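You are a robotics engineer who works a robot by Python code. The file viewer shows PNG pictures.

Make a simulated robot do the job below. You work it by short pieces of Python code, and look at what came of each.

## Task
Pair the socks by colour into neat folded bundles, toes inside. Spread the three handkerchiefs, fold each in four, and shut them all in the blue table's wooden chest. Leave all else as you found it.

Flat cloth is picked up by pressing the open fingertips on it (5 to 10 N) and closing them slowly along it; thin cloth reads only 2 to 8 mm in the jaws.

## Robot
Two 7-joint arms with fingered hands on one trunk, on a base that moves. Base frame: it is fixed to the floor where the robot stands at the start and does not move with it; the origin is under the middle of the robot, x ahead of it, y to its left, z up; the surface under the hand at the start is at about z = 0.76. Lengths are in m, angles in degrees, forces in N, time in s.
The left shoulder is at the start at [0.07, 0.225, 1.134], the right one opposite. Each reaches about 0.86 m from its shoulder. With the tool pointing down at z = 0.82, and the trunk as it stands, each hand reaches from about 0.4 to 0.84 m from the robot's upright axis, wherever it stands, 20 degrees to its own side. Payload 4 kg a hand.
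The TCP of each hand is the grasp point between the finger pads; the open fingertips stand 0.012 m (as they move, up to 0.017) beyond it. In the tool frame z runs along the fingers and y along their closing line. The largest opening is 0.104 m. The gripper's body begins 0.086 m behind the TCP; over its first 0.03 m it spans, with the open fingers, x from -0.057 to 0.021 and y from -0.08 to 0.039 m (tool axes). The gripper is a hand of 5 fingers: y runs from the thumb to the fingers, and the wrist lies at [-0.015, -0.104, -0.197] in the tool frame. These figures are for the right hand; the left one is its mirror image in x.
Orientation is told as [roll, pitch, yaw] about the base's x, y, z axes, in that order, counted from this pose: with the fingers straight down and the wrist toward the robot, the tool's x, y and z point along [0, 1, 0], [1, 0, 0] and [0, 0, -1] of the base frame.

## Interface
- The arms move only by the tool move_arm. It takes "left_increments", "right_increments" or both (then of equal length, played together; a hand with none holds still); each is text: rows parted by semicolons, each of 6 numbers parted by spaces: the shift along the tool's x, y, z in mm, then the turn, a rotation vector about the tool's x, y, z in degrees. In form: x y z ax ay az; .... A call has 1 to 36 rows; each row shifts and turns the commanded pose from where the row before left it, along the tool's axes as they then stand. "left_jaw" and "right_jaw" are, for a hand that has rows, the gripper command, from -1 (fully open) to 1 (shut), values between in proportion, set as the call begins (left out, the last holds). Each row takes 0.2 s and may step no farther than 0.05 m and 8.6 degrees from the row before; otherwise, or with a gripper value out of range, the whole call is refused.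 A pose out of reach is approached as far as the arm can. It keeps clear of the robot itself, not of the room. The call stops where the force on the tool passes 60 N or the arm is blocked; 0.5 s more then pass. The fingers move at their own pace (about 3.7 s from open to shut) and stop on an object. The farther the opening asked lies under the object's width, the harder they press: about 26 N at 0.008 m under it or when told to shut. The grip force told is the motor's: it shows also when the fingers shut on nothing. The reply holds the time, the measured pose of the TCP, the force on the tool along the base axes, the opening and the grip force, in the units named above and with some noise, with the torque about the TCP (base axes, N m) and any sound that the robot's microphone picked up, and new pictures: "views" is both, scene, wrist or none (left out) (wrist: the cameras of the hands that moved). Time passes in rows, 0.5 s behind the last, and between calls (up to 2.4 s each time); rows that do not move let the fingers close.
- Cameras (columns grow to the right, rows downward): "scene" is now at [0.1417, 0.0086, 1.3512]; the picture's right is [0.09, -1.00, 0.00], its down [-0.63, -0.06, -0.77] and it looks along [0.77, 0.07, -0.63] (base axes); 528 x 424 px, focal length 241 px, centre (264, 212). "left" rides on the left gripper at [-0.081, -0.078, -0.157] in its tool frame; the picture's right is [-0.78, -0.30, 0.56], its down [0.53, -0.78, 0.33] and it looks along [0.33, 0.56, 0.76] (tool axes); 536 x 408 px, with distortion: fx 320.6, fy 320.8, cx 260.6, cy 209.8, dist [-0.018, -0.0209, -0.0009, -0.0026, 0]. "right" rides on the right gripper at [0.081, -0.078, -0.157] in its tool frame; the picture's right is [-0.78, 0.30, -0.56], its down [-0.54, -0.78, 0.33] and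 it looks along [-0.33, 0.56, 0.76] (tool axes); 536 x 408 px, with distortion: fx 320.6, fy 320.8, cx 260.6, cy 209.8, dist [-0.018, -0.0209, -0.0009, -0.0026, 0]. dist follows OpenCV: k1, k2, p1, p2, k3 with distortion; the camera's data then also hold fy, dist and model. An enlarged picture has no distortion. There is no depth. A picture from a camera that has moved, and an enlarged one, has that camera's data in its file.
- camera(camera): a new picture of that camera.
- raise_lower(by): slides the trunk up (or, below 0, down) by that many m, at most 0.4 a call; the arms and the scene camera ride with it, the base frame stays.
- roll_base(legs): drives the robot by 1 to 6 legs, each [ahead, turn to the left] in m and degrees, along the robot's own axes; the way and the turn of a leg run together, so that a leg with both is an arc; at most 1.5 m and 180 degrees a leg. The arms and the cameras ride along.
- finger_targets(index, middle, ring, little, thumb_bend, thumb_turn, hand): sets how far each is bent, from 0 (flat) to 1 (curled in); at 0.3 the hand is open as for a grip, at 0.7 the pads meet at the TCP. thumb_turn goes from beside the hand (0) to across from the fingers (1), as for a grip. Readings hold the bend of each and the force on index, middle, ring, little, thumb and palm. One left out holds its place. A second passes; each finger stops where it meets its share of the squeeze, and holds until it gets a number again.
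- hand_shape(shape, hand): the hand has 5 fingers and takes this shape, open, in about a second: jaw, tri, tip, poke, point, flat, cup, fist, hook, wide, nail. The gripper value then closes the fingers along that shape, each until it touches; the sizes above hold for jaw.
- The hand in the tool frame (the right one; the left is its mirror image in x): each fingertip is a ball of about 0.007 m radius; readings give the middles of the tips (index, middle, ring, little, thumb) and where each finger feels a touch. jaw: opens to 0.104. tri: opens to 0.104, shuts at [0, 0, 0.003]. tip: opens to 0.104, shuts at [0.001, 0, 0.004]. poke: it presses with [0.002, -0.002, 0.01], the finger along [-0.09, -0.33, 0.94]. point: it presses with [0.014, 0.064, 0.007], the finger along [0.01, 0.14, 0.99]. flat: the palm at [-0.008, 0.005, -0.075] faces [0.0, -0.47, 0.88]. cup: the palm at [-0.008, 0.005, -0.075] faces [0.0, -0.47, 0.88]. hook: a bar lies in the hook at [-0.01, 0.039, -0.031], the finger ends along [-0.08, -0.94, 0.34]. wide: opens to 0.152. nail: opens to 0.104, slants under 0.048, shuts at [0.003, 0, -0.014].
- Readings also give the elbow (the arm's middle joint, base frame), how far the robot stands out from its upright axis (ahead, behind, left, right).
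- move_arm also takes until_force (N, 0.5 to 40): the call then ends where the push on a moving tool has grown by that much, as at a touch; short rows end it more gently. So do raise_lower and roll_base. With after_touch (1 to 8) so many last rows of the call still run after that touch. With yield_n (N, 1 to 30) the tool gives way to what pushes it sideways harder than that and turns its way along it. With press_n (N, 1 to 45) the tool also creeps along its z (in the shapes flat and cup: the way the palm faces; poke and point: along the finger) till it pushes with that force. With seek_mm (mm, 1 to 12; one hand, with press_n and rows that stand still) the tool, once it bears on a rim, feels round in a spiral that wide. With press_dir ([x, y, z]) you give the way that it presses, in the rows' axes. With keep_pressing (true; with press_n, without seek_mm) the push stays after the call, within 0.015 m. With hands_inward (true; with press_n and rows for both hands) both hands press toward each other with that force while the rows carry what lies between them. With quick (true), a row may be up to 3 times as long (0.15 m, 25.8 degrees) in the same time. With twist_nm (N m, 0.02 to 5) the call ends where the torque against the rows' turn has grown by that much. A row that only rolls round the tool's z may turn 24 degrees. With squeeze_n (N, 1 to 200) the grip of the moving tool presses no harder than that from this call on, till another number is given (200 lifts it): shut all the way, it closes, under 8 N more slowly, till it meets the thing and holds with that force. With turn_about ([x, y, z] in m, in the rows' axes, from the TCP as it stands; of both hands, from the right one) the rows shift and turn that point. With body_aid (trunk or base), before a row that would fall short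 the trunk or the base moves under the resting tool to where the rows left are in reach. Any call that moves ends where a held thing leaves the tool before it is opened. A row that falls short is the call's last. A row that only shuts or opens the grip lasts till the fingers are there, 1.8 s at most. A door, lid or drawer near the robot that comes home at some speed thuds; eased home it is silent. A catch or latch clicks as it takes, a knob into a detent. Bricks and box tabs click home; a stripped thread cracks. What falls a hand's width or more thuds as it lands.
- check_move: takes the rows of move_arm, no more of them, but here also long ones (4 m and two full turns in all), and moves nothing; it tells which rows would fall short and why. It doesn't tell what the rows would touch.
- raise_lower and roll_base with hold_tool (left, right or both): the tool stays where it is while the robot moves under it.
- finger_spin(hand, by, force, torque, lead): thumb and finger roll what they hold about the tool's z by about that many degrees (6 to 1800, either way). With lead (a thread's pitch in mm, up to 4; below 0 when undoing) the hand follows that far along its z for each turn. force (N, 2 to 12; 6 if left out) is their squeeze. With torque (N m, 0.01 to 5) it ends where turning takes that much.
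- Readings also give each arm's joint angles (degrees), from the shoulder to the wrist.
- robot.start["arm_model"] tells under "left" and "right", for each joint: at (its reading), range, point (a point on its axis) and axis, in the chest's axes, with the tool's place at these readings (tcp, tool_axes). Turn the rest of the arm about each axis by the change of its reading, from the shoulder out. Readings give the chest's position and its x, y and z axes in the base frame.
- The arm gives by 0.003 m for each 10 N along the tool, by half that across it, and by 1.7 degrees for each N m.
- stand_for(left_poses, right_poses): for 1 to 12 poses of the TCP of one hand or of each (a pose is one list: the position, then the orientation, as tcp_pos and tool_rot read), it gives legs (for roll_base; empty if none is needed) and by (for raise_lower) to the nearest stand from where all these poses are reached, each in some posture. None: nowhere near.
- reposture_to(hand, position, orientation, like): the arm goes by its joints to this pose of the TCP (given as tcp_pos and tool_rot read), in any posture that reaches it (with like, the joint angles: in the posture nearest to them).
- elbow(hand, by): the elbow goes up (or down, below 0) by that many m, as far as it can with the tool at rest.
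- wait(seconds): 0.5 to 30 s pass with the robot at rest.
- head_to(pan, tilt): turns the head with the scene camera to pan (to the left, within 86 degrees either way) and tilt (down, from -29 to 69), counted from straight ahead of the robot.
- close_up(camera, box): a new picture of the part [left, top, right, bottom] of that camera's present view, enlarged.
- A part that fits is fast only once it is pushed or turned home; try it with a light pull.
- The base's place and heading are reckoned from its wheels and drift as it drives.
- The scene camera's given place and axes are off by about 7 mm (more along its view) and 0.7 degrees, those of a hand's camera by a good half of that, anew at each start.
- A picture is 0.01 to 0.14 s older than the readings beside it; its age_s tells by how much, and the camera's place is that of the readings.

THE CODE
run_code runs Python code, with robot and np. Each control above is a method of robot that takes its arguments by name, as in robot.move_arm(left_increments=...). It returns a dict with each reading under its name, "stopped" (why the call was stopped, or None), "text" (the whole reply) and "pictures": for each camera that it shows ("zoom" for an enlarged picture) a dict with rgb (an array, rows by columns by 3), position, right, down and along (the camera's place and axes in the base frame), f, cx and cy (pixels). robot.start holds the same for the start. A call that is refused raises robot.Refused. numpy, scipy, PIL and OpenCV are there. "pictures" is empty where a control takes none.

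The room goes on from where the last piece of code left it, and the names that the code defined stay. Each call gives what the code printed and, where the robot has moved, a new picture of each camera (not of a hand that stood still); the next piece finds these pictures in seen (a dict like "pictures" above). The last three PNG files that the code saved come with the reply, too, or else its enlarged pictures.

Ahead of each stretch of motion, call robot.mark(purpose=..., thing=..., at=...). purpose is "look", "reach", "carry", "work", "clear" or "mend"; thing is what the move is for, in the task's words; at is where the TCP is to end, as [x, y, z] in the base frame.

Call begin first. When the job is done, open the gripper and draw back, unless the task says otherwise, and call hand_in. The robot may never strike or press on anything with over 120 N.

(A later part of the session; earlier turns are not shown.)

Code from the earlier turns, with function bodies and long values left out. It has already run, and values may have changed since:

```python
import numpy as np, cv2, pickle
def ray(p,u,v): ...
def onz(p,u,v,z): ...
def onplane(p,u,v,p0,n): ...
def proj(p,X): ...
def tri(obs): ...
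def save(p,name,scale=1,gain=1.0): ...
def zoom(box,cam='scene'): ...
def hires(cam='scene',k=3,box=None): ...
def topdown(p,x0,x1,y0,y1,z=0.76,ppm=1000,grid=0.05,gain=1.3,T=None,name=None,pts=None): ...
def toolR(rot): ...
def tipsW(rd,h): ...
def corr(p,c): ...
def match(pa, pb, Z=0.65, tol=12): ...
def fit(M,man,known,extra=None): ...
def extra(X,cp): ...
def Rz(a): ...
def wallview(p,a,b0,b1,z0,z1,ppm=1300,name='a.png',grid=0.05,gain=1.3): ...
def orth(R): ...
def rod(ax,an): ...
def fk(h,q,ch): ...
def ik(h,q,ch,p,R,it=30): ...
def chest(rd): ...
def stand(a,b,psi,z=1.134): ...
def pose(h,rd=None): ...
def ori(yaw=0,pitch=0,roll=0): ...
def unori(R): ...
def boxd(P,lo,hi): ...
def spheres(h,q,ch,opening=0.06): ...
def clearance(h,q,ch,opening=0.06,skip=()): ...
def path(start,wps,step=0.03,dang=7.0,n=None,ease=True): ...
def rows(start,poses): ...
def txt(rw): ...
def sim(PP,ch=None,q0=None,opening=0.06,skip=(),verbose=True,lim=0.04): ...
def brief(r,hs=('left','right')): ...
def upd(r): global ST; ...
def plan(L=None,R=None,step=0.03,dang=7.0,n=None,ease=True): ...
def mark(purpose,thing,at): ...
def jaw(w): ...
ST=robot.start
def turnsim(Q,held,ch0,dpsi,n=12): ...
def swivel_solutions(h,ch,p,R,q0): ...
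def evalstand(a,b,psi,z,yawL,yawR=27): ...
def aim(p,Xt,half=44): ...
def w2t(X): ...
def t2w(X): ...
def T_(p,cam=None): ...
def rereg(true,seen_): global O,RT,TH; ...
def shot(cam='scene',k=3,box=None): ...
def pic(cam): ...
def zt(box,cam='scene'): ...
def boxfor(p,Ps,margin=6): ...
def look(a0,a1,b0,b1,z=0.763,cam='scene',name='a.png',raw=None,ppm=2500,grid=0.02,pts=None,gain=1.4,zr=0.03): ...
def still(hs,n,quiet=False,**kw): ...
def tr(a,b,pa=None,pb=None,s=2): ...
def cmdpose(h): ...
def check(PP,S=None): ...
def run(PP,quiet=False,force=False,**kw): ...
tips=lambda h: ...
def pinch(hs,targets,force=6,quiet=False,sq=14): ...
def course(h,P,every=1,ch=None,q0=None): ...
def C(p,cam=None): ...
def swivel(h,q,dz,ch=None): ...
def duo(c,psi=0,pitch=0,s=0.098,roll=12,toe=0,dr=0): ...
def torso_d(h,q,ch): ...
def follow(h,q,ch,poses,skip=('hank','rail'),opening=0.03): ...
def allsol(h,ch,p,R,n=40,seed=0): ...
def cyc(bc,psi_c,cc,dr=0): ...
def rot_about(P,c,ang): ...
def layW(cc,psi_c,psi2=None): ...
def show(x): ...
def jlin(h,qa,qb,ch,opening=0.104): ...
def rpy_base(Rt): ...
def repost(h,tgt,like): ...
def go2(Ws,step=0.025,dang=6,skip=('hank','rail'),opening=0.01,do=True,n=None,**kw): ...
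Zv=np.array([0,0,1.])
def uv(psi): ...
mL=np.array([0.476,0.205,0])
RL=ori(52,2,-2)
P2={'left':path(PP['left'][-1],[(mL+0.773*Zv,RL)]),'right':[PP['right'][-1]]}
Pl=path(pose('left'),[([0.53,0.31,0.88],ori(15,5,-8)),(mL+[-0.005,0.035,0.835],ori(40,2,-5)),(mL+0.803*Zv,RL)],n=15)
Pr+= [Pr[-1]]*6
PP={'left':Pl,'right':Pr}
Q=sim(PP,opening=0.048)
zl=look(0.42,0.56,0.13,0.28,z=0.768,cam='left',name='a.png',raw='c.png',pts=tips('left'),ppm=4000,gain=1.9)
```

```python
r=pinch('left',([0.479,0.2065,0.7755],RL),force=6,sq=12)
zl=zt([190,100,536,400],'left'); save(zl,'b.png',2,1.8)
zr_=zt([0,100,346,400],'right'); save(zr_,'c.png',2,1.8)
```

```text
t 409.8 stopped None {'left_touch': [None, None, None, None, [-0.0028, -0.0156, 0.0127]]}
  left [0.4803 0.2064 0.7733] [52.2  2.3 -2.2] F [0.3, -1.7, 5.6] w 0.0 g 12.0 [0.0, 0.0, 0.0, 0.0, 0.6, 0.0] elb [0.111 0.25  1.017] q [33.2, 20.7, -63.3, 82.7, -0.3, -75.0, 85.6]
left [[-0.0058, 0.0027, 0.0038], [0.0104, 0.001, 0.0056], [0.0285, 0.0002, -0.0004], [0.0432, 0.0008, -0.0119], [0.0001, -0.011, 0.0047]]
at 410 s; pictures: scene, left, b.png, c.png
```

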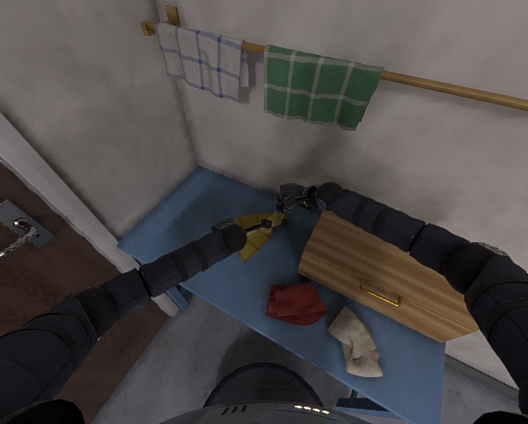

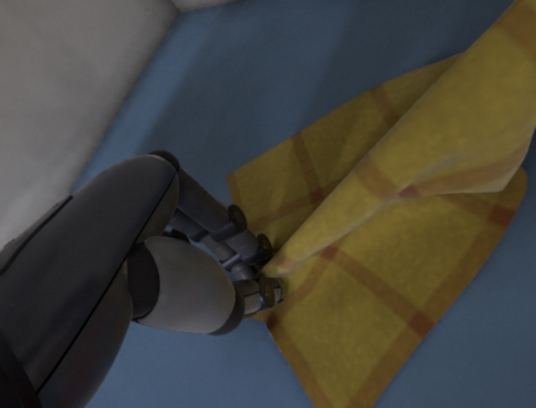

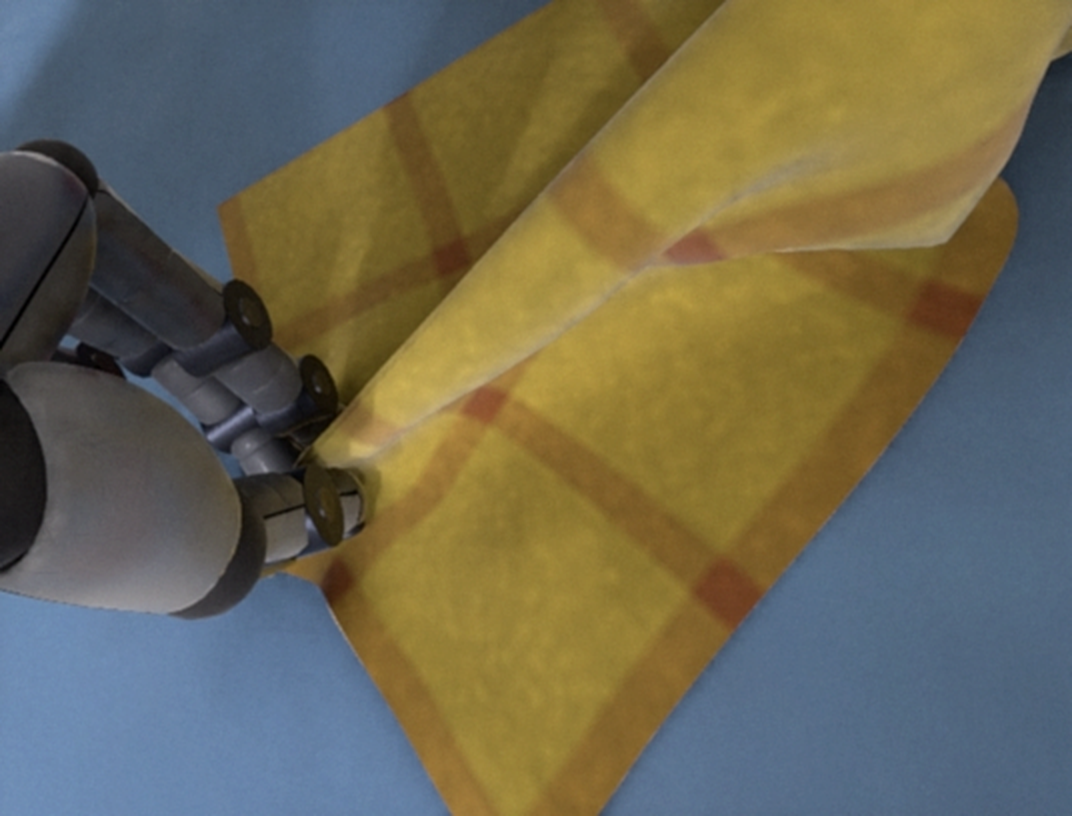

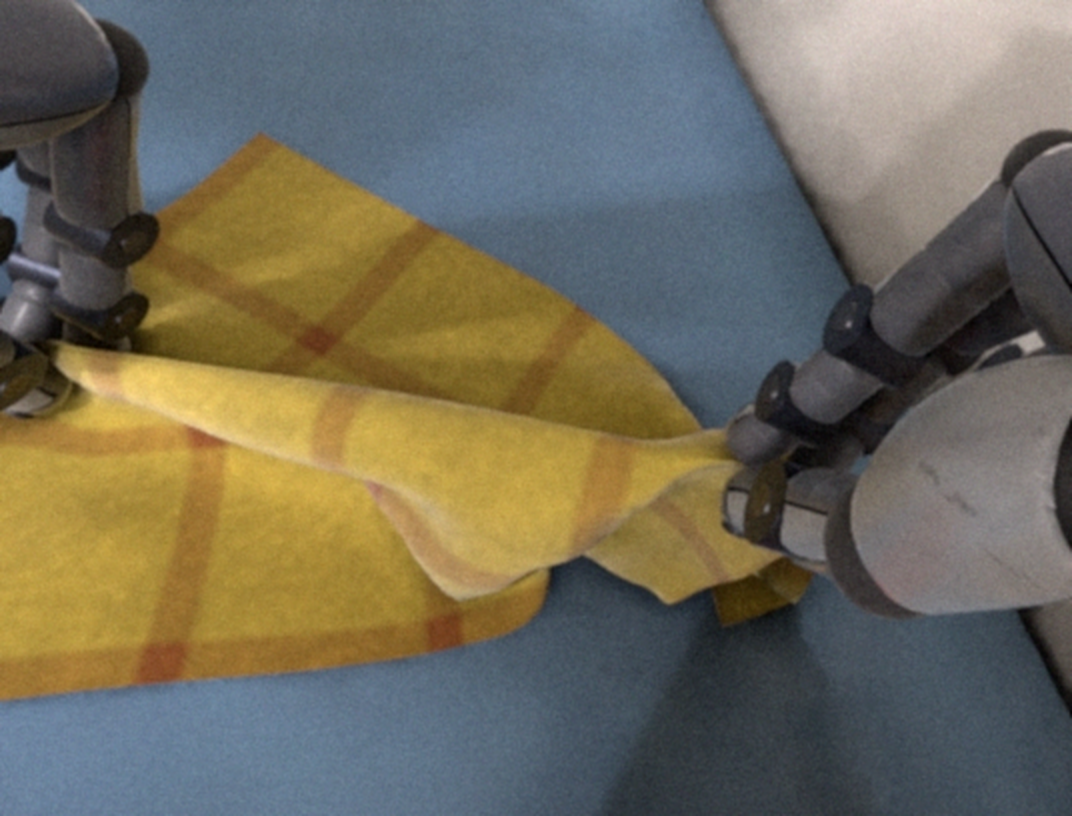

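```python
mark('work','fold the yellow handkerchief in half',[0.575,0.32,0.915])
PP,Q=go2([{'left':(np.array([0.478,0.215,0.83]),ori(51,3,-8)),'right':(np.array([0.62,0.103,0.865]),ori(50,8,15))},duo([0.555,0.18,0.905],42,8,s=0.094,roll=12),duo([0.585,0.225,0.92],8,12,s=0.095,roll=11)],step=0.016,dang=5,do=False)
r=run({h:PP[h][:5] for h in PP})
if min(r['left_finger_force'],r['right_finger_force'])>7: r=run({h:PP[h][5:] for h in PP})
zs=look(0.45,0.70,0.08,0.38,z=0.77,name=None,raw='a.png',zr=0.14,gain=1.6)
zl=zt([190,100,536,408],'left'); save(zl,'b.png',2,1.8)
zr_=zt([0,100,346,408],'right'); save(zr_,'c.png',2,1.8)
```

```text
left n 17 err 0.0001 q [ 57.  38. -68.  72.  66. -32.  14.] elbow [0.117 0.351 1.133] max b 0.352 {'table': (0.038, 'thumb', 0)}
right n 17 err 0.0002 q [ 48.  11. -67.  84.   1. -79.  86.] elbow [ 0.445 -0.25   1.064] max b -0.250 {}
between arms (np.float64(0.009), 'cam', 'cam', 11)
t 411.5 stopped None {}
  left [0.4785 0.2187 0.8429] [50.3  3.6 -8.9] F [0.1, -0.4, -1.0] w 0.0 g 11.7 [0.0, 0.1, 0.0, 0.0, 0.0, 0.0] elb [0.086 0.286 1.033] q [33.6, 28.7, -59.1, 97.2, 4.3, -76.0, 84.0]
  right [0.6189 0.108  0.9005] [44.2  7.5 12.6] F [1.9, -2.1, -2.2] w 0.0 g 10.3 [0.1, 0.0, 0.0, 0.1, 0.0, 0.0] elb [ 0.484 -0.321  1.103] q [54.4, 26.1, -71.0, 81.1, 38.3, -44.1, 46.1]
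t 414.6 stopped None {}
  left [0.5723 0.3192 0.9196] [  8.   11.9 -11.3] F [0.6, -1.5, -1.8] w 0.0 g 11.8 [0.0, 0.0, 0.0, 0.1, 0.1, 0.1] elb [0.118 0.351 1.132] q [56.7, 37.8, -67.4, 71.8, 66.0, -32.7, 13.4]
  right [0.5988 0.131  0.92  ] [ 7.8 12.  11.3] F [1.6, -3.8, -0.6] w 0.0 g 9.8 [0.1, 0.0, 0.0, 0.0, 0.1, 0.0] elb [ 0.447 -0.251  1.065] q [48.5, 11.6, -67.1, 84.7, 1.0, -78.7, 86.5]
at 416 s; pictures: scene, right, left, a.png, b.png, c.png
```

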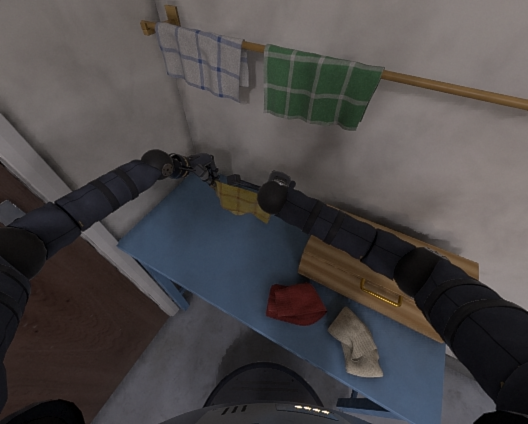

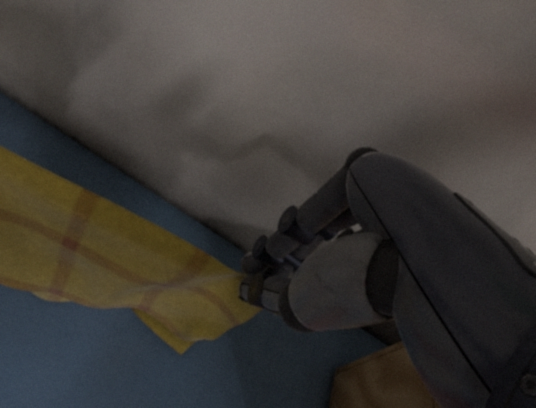

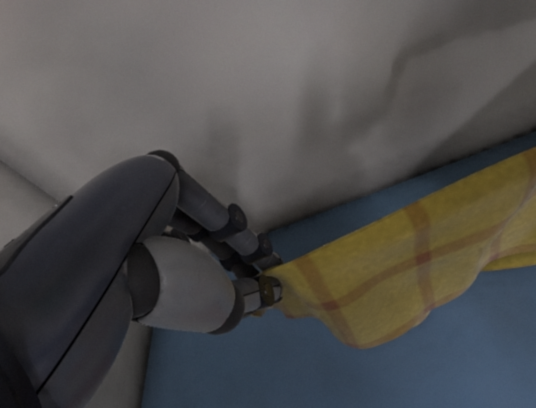

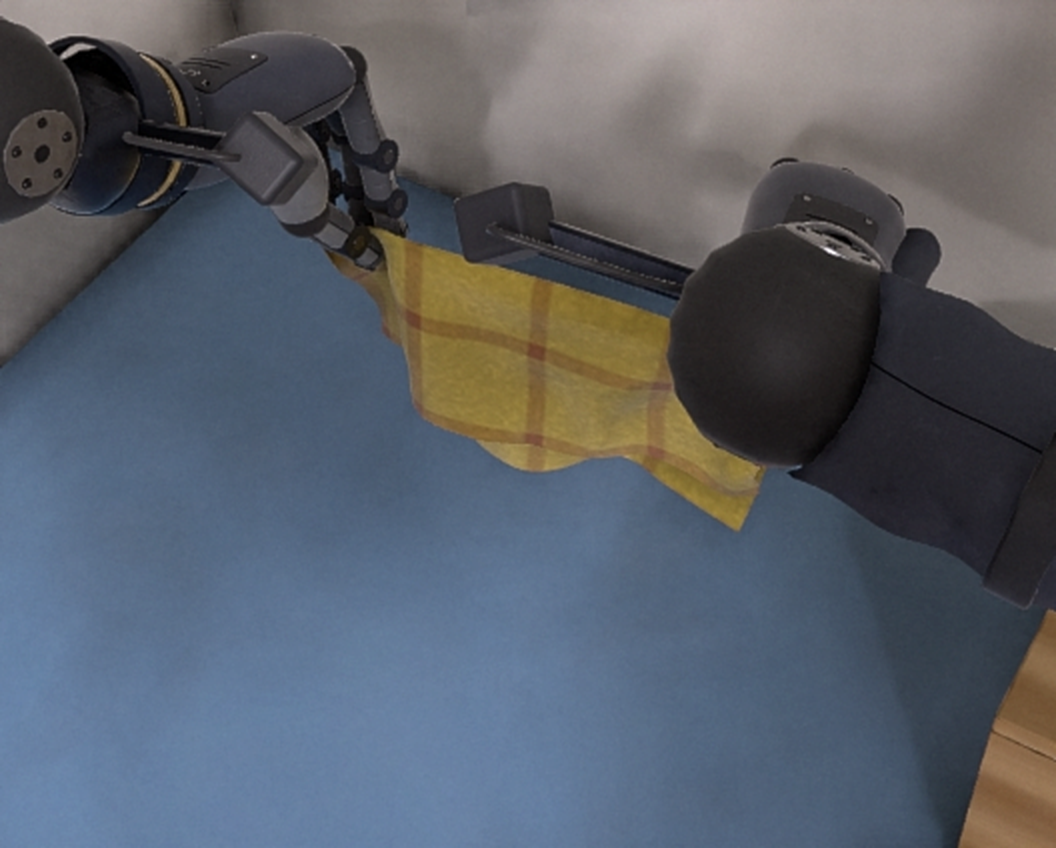

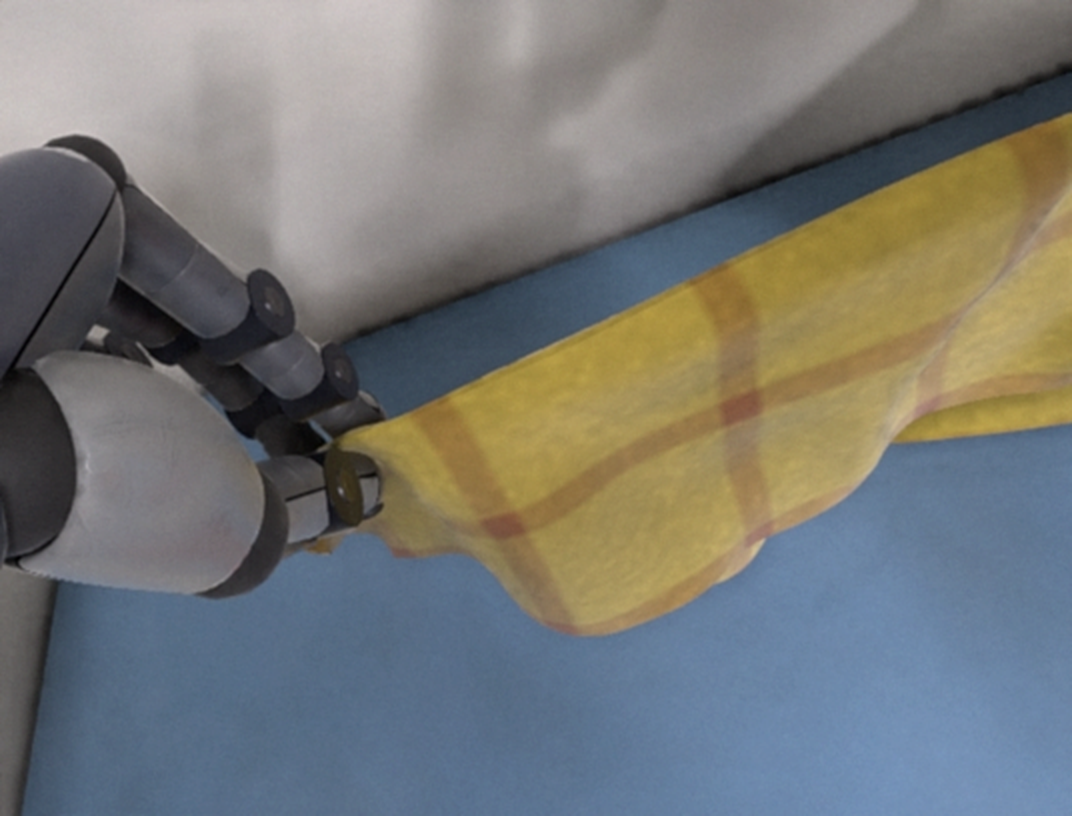

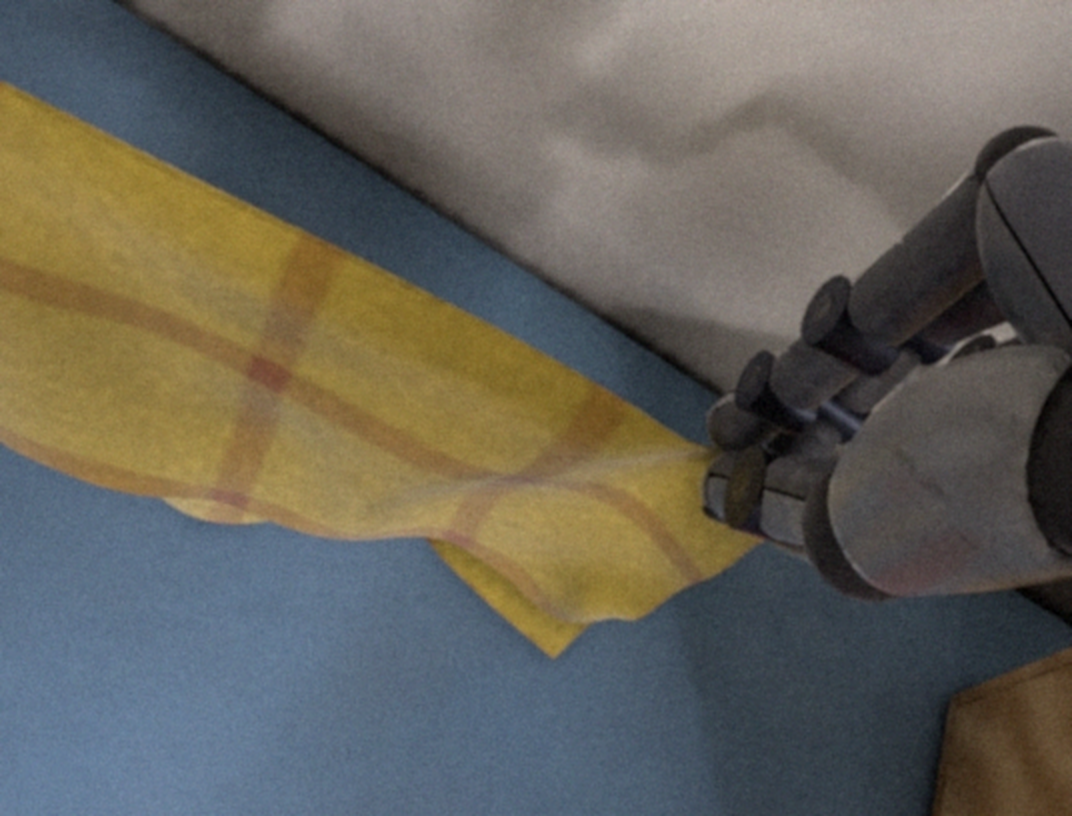

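```python
print('near hem'); tr((535,441),(762,537)); tr((657,457),(930,408)); tr((420,412),(572,631)); tr((535,441),(232,500),pb=zr_); tr((657,457),(460,540),pb=zr_)
print('quarter'); tr((537,352),(742,406)); tr((413,320),(502,525)); tr((537,352),(268,372),pb=zr_)
print('apex'); tr((543,281),(718,275)); tr((414,245),(437,404))
print('far'); tr((737,531),(553,657),pb=zr_); tr((537,471),(232,522),pb=zr_)
```

```text
near hem
[0.5605 0.2348 0.824 ] [0.0005 0.0005]
[0.5845 0.1792 0.8192] [0.0001 0.0001]
[0.5465 0.2919 0.8285] [0.0001 0.0001]
[0.5582 0.2319 0.8289] [0.0004 0.0004]
[0.5825 0.1777 0.8227] [0.0005 0.0005]
quarter
[0.5672 0.2318 0.8854] [0. 0.]
[0.5546 0.2921 0.8877] [0. 0.]
[0.5637 0.2289 0.8906] [0.0002 0.0002]
apex
[0.5746 0.2298 0.9266] [0.0004 0.0004]
[0.564  0.2909 0.9298] [0.0004 0.0004]
far
[0.5798 0.1326 0.7929] [0.0008 0.0008]
[0.5639 0.237  0.7951] [0.0008 0.0008]
at 416 s; pictures: none, as the robot has not moved
```

```python
mark('work','lay the halved yellow handkerchief down',[0.445,0.30,0.785])
Wl_=[duo([0.615,0.229,0.915],8,16,s=0.096,roll=11),duo([0.597,0.226,0.886],8,20,s=0.096,roll=11),duo([0.54,0.218,0.835],8,26,s=0.096,roll=11),duo([0.49,0.211,0.797],8,31,s=0.096,roll=11),duo([0.455,0.206,0.785],8,32,s=0.096,roll=11)]
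r=go2(Wl_,step=0.014,dang=5)
zs=look(0.38,0.66,0.04,0.38,z=0.765,name='a.png',raw=None,zr=0.03,ppm=2600,gain=1.6)
zl=zt([190,80,536,380],'left'); save(zl,'b.png',2,1.8)
zr_=zt([0,80,346,380],'right'); save(zr_,'c.png',2,1.8)
```

```text
left n 19 err 0.0001 q [ 20.  45. -55.  79.  51.   8.   8.] elbow [-0.021  0.319  1.049] max b 0.347 {'table': (0.023, 'thumb', 18)}
right n 19 err 0.0002 q [ 29.   5. -86.  76. -40. -82. 113.] elbow [ 0.351 -0.256  0.988] max b -0.248 {'table': (0.023, 'thumb', 18)}
between arms (np.float64(0.036), 'cam', 'cam', 18)
t 420.3 stopped None {}
  left [0.4421 0.3026 0.7851] [  7.8  32.2 -10.9] F [0.4, -0.2, -0.2] w 0.0 g 12.1 [0.0, 0.0, 0.2, 0.0, 0.0, 0.1] elb [-0.02   0.321  1.052] q [20.5, 45.4, -55.8, 78.3, 52.2, 8.7, 7.0]
  right [0.4693 0.1109 0.7848] [ 8.1 32.3 11. ] F [1.3, -1.9, 0.4] w 0.0 g 10.5 [0.0, 0.1, 0.0, 0.0, 0.0, 0.1] elb [ 0.352 -0.256  0.988] q [29.4, 5.2, -86.6, 75.7, -40.6, -82.1, 113.2]
at 420 s; pictures: scene, right, left, a.png, b.png, c.png
```

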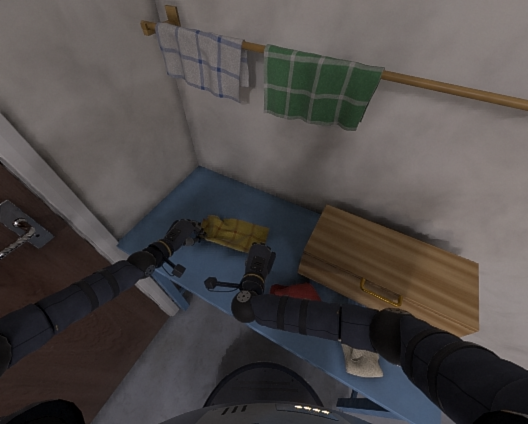

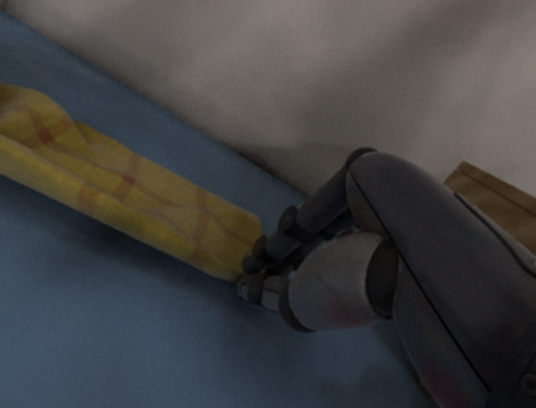

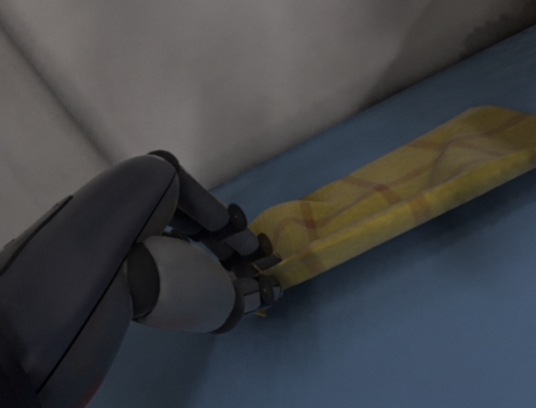

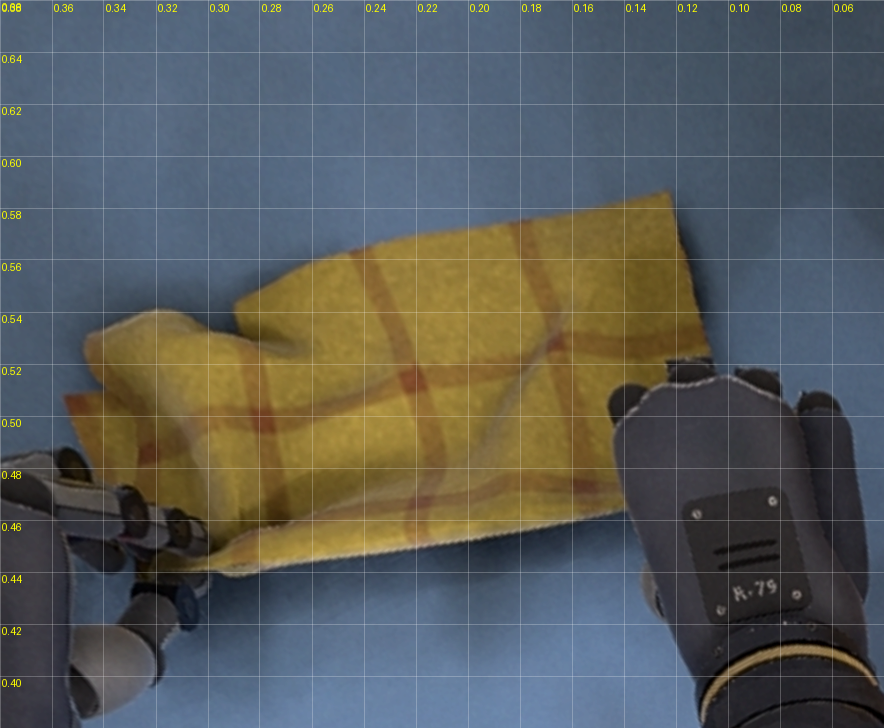

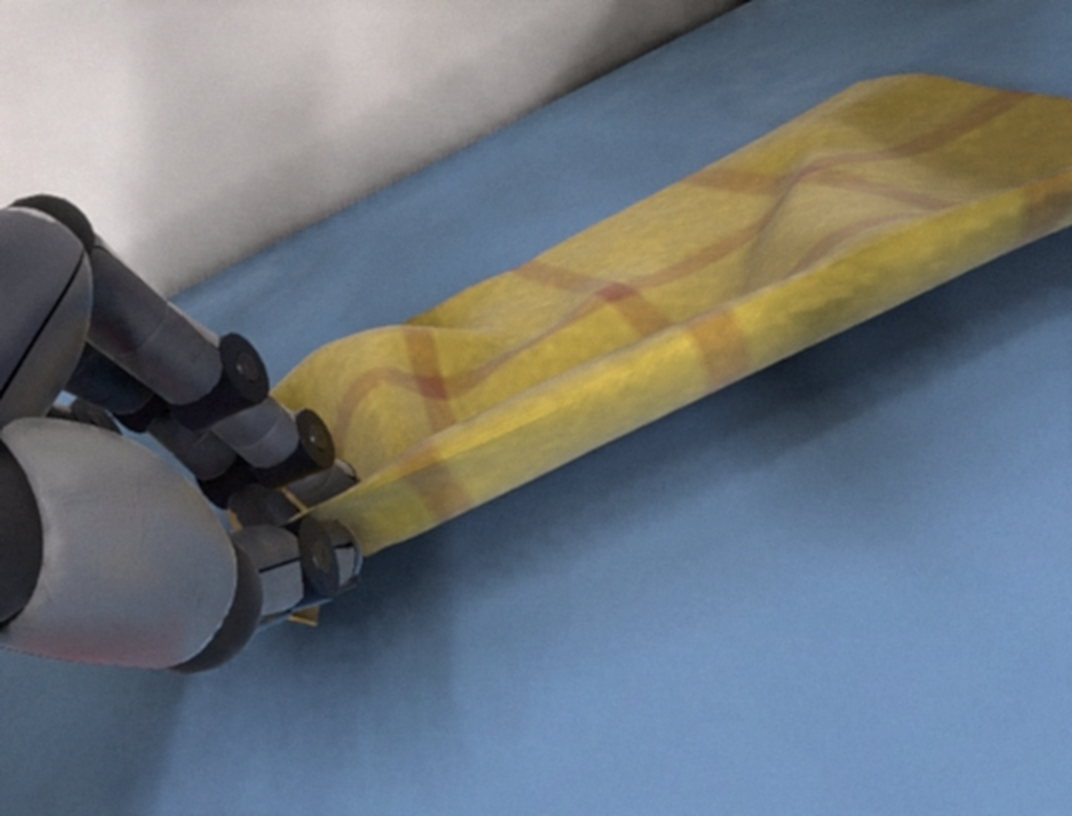

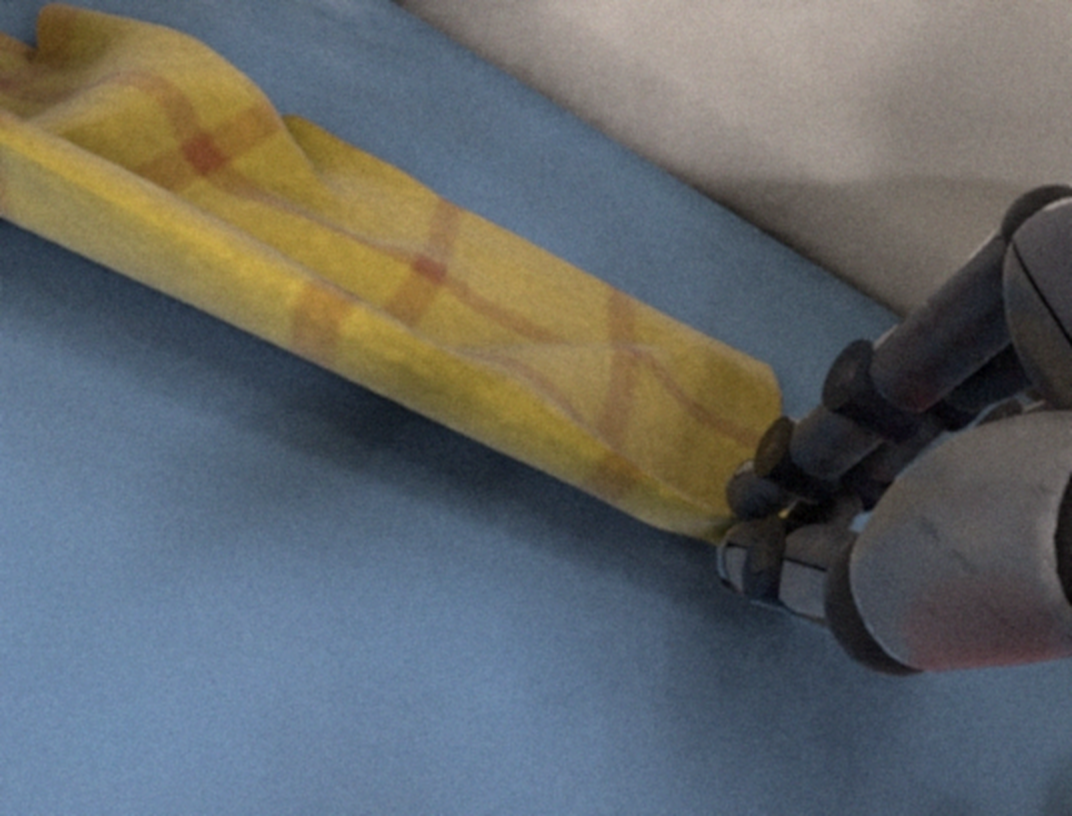

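```python
mark('mend','yellow handkerchief, curled corner',[0.385,0.30,0.785])
r=go2([duo([0.43,0.207,0.79],8,31,s=0.096,roll=11),duo([0.398,0.208,0.785],8,30,s=0.096,roll=11)],step=0.012,dang=5)
zs=look(0.33,0.61,0.04,0.38,z=0.765,name='a.png',raw=None,zr=0.03,ppm=2600,gain=1.6)
zl=zt([190,80,536,380],'left'); save(zl,'b.png',2,1.8)
zr_=zt([0,80,346,380],'right'); save(zr_,'c.png',2,1.8)
```

```text
left n 6 err 0.0001 q [ 11.  52. -50.  87.  54.   8.   5.] elbow [-0.069  0.325  1.065] max b 0.325 {'table': (0.025, 'thumb', 5)}
right n 6 err 0.0002 q [ 26.   2. -88.  79. -42. -88. 112.] elbow [ 0.327 -0.25   0.978] max b -0.250 {'table': (0.025, 'thumb', 5)}
between arms (np.float64(0.036), 'cam', 'cam', 5)
t 422.0 stopped None {}
  left [0.3851 0.3039 0.7852] [  8.2  29.9 -11.3] F [-0.2, -1.1, -1.6] w 0.0 g 11.3 [0.1, 0.0, 0.0, 0.0, 0.0, 0.0] elb [-0.068  0.326  1.066] q [11.2, 51.6, -49.9, 86.5, 53.4, 7.8, 5.5]
  right [0.4116 0.1129 0.7856] [ 8.  30.  11.2] F [0.6, -2.0, -0.4] w 0.0 g 9.8 [0.0, 0.0, 0.0, 0.1, 0.0, 0.1] elb [ 0.325 -0.253  0.977] q [25.0, 2.6, -87.5, 79.0, -42.4, -87.0, 111.4]
at 422 s; pictures: scene, right, left, a.png, b.png, c.png
```

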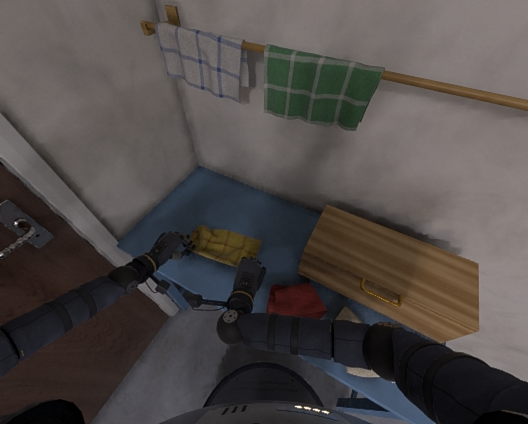

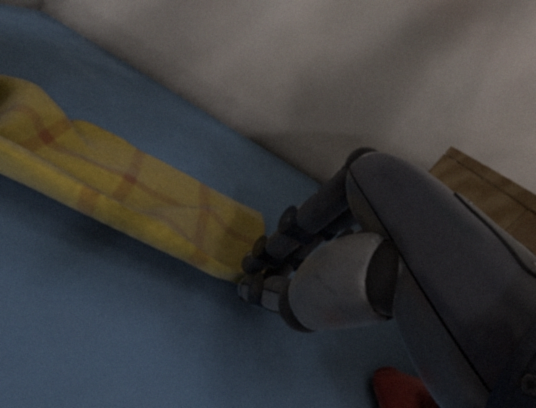

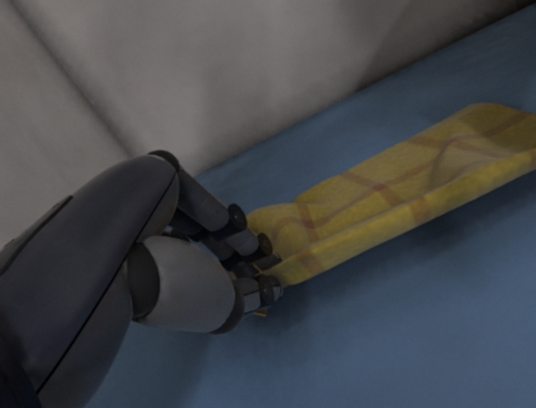

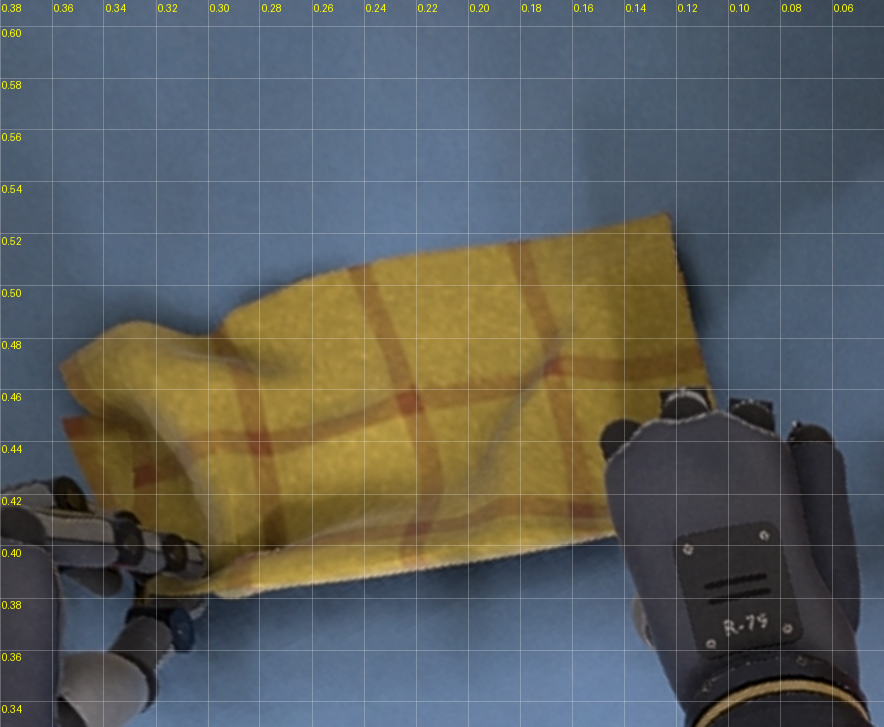

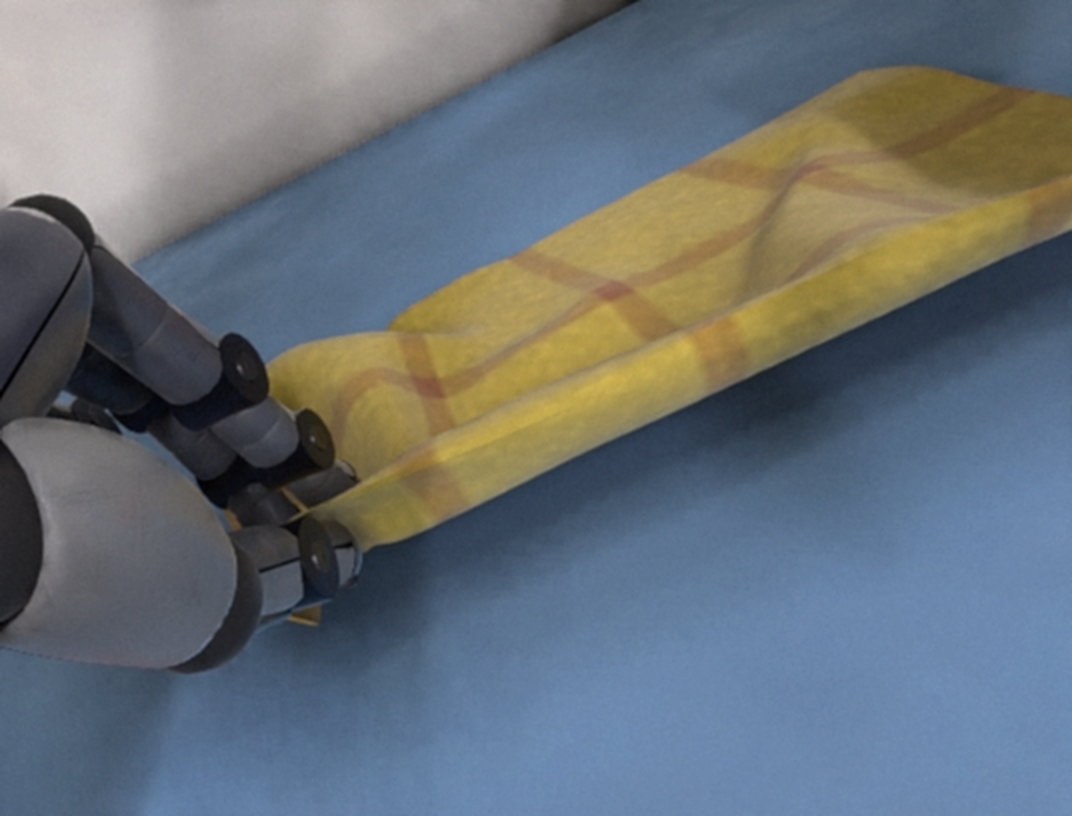

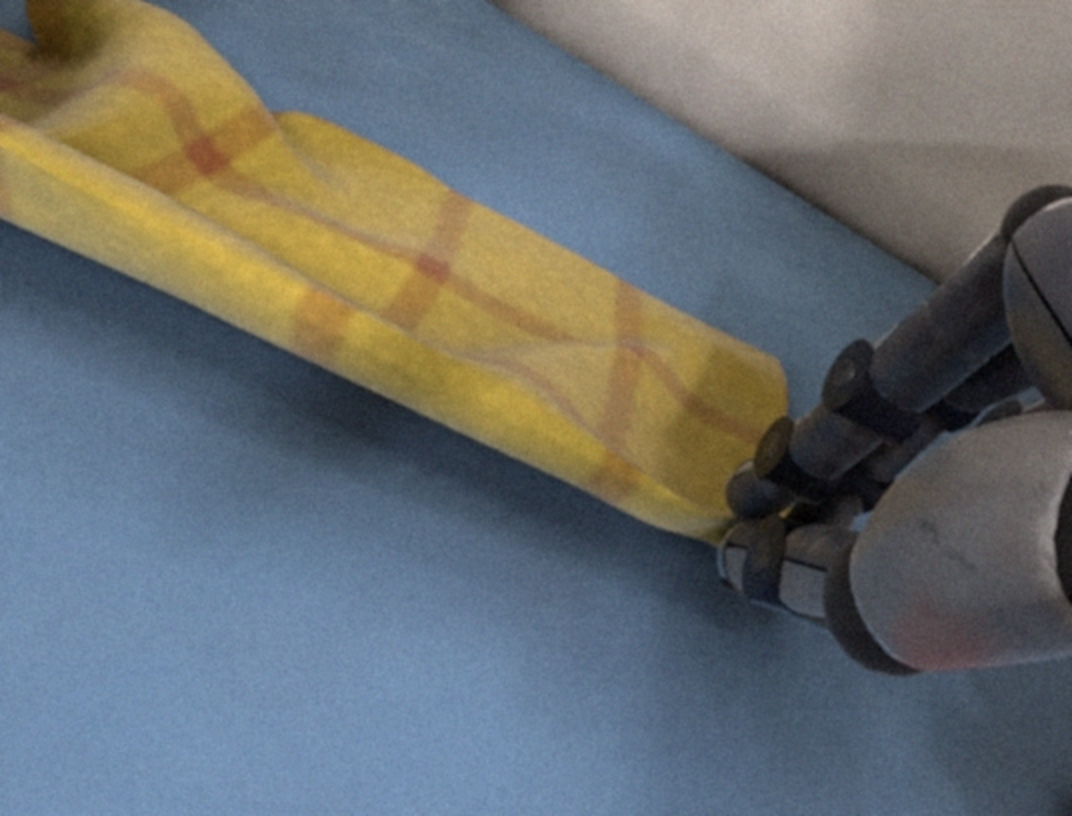

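```python
mark('clear','yellow handkerchief',[0.40,0.31,0.85])
r=go2([duo([0.39,0.207,0.784],8,30,s=0.096,roll=11),duo([0.36,0.203,0.786],8,29,s=0.098,roll=11)],n=7,left_jaw=jaw(0.024),right_jaw=jaw(0.024),quiet=True)
r=go2([duo([0.355,0.203,0.812],8,24,s=0.104,roll=10),duo([0.42,0.215,0.86],10,8,s=0.108,roll=7,toe=2)],step=0.025,left_jaw=jaw(0.036),right_jaw=jaw(0.036))
zs=look(0.33,0.61,0.04,0.38,z=0.765,name='a.png',raw=None,zr=0.03,ppm=2600,gain=1.6)
zl=zt([230,80,536,408],'left'); save(zl,'b.png',2,1.8)
zr_=zt([0,80,310,408],'right'); save(zr_,'c.png',2,1.8)
```

```text
left n 6 err 0.0001 q [ 13.  45. -26.  99.  48. -45.   7.] elbow [-0.043  0.315  1.047] max b 0.322 {'table': (0.038, 'thumb', 0)}
right n 6 err 0.0000 q [ 32.   7. -71.  98. -12. -92.  87.] elbow [ 0.371 -0.26   0.998] max b -0.257 {}
between arms (np.float64(0.042), 'cam', 'cam', 0)
t 425.6 stopped None {}
  left [0.4019 0.3209 0.8598] [ 7.8  7.8 -6.8] F [-1.9, -0.3, -1.9] w 0.0372 g 0.1 [0.1, 0.0, 0.1, 0.1, 0.1, 0.0] elb [-0.042  0.318  1.05 ] q [14.1, 45.8, -27.4, 99.2, 48.4, -45.2, 7.4]
  right [0.4392 0.1089 0.8602] [11.8  7.7  6.8] F [0.1, -1.3, 0.1] w 0.0369 g 0.0 [0.0, 0.0, 0.0, 0.0, 0.0, 0.0] elb [ 0.371 -0.259  0.998] q [31.6, 7.0, -71.0, 97.7, -12.0, -91.9, 86.3]
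at 426 s; pictures: scene, right, left, a.png, b.png, c.png
```

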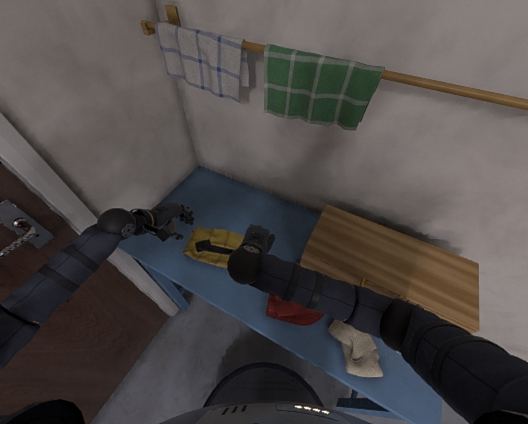

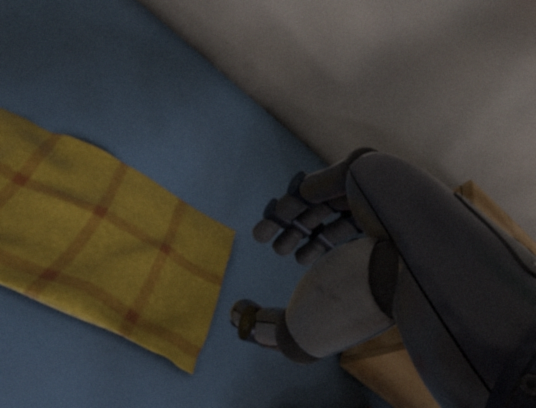

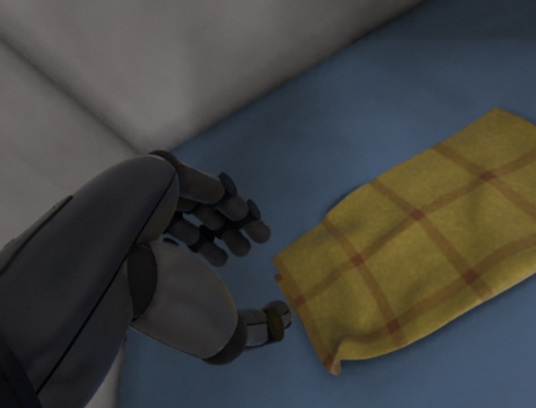

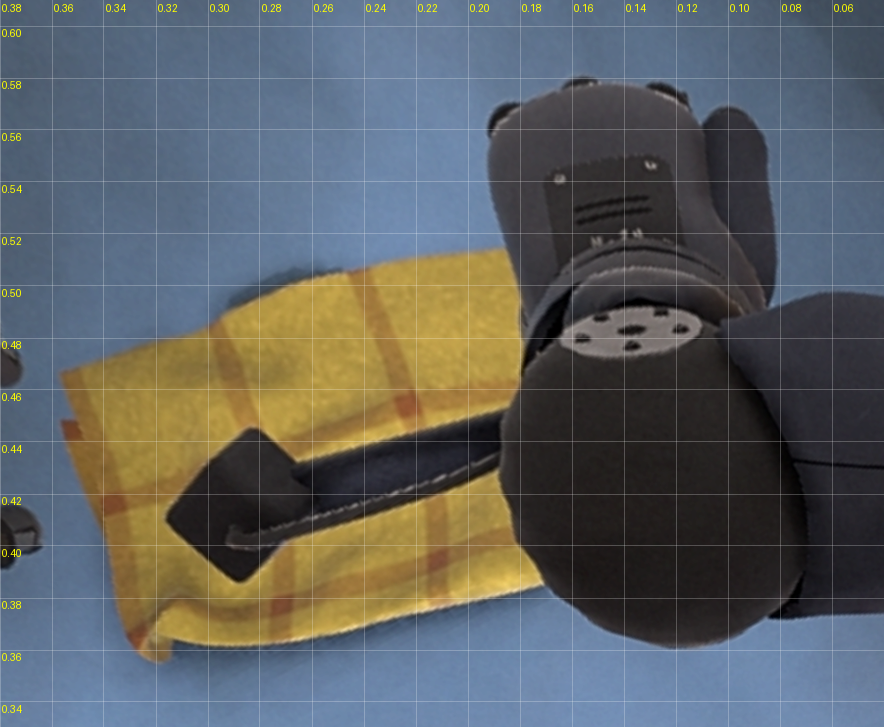

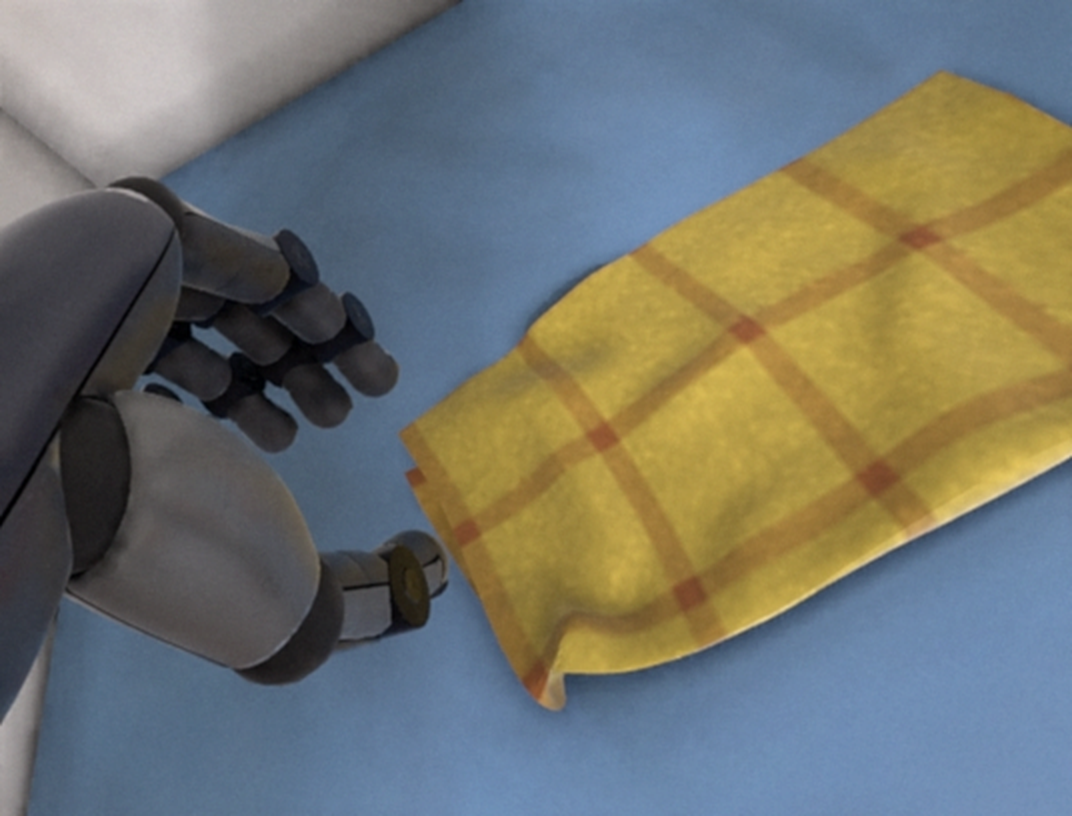

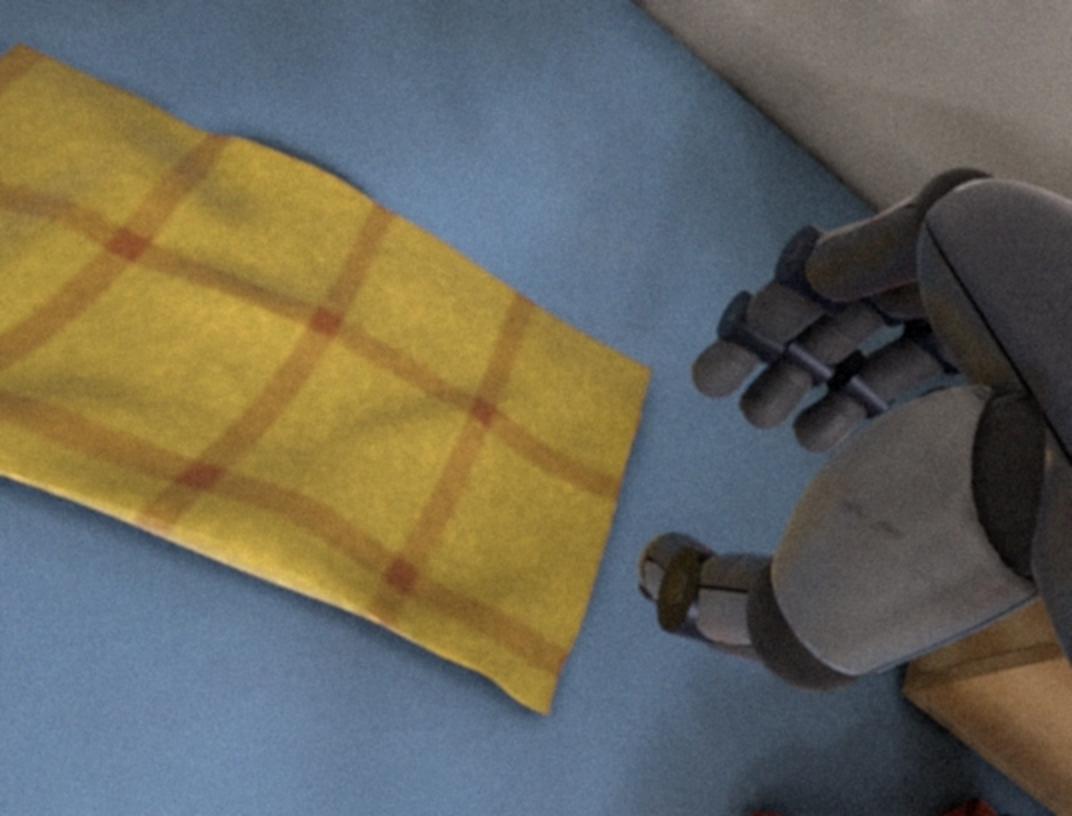

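```python
zl=look(0.34,0.56,0.16,0.38,z=0.765,cam='left',name='a.png',ppm=3500,gain=1.9,zr=0.002)
zr_=look(0.34,0.56,0.07,0.29,z=0.765,cam='right',name='b.png',ppm=3500,gain=1.9,zr=0.002)
```

```text
at 426 s; pictures: a.png, b.png
```

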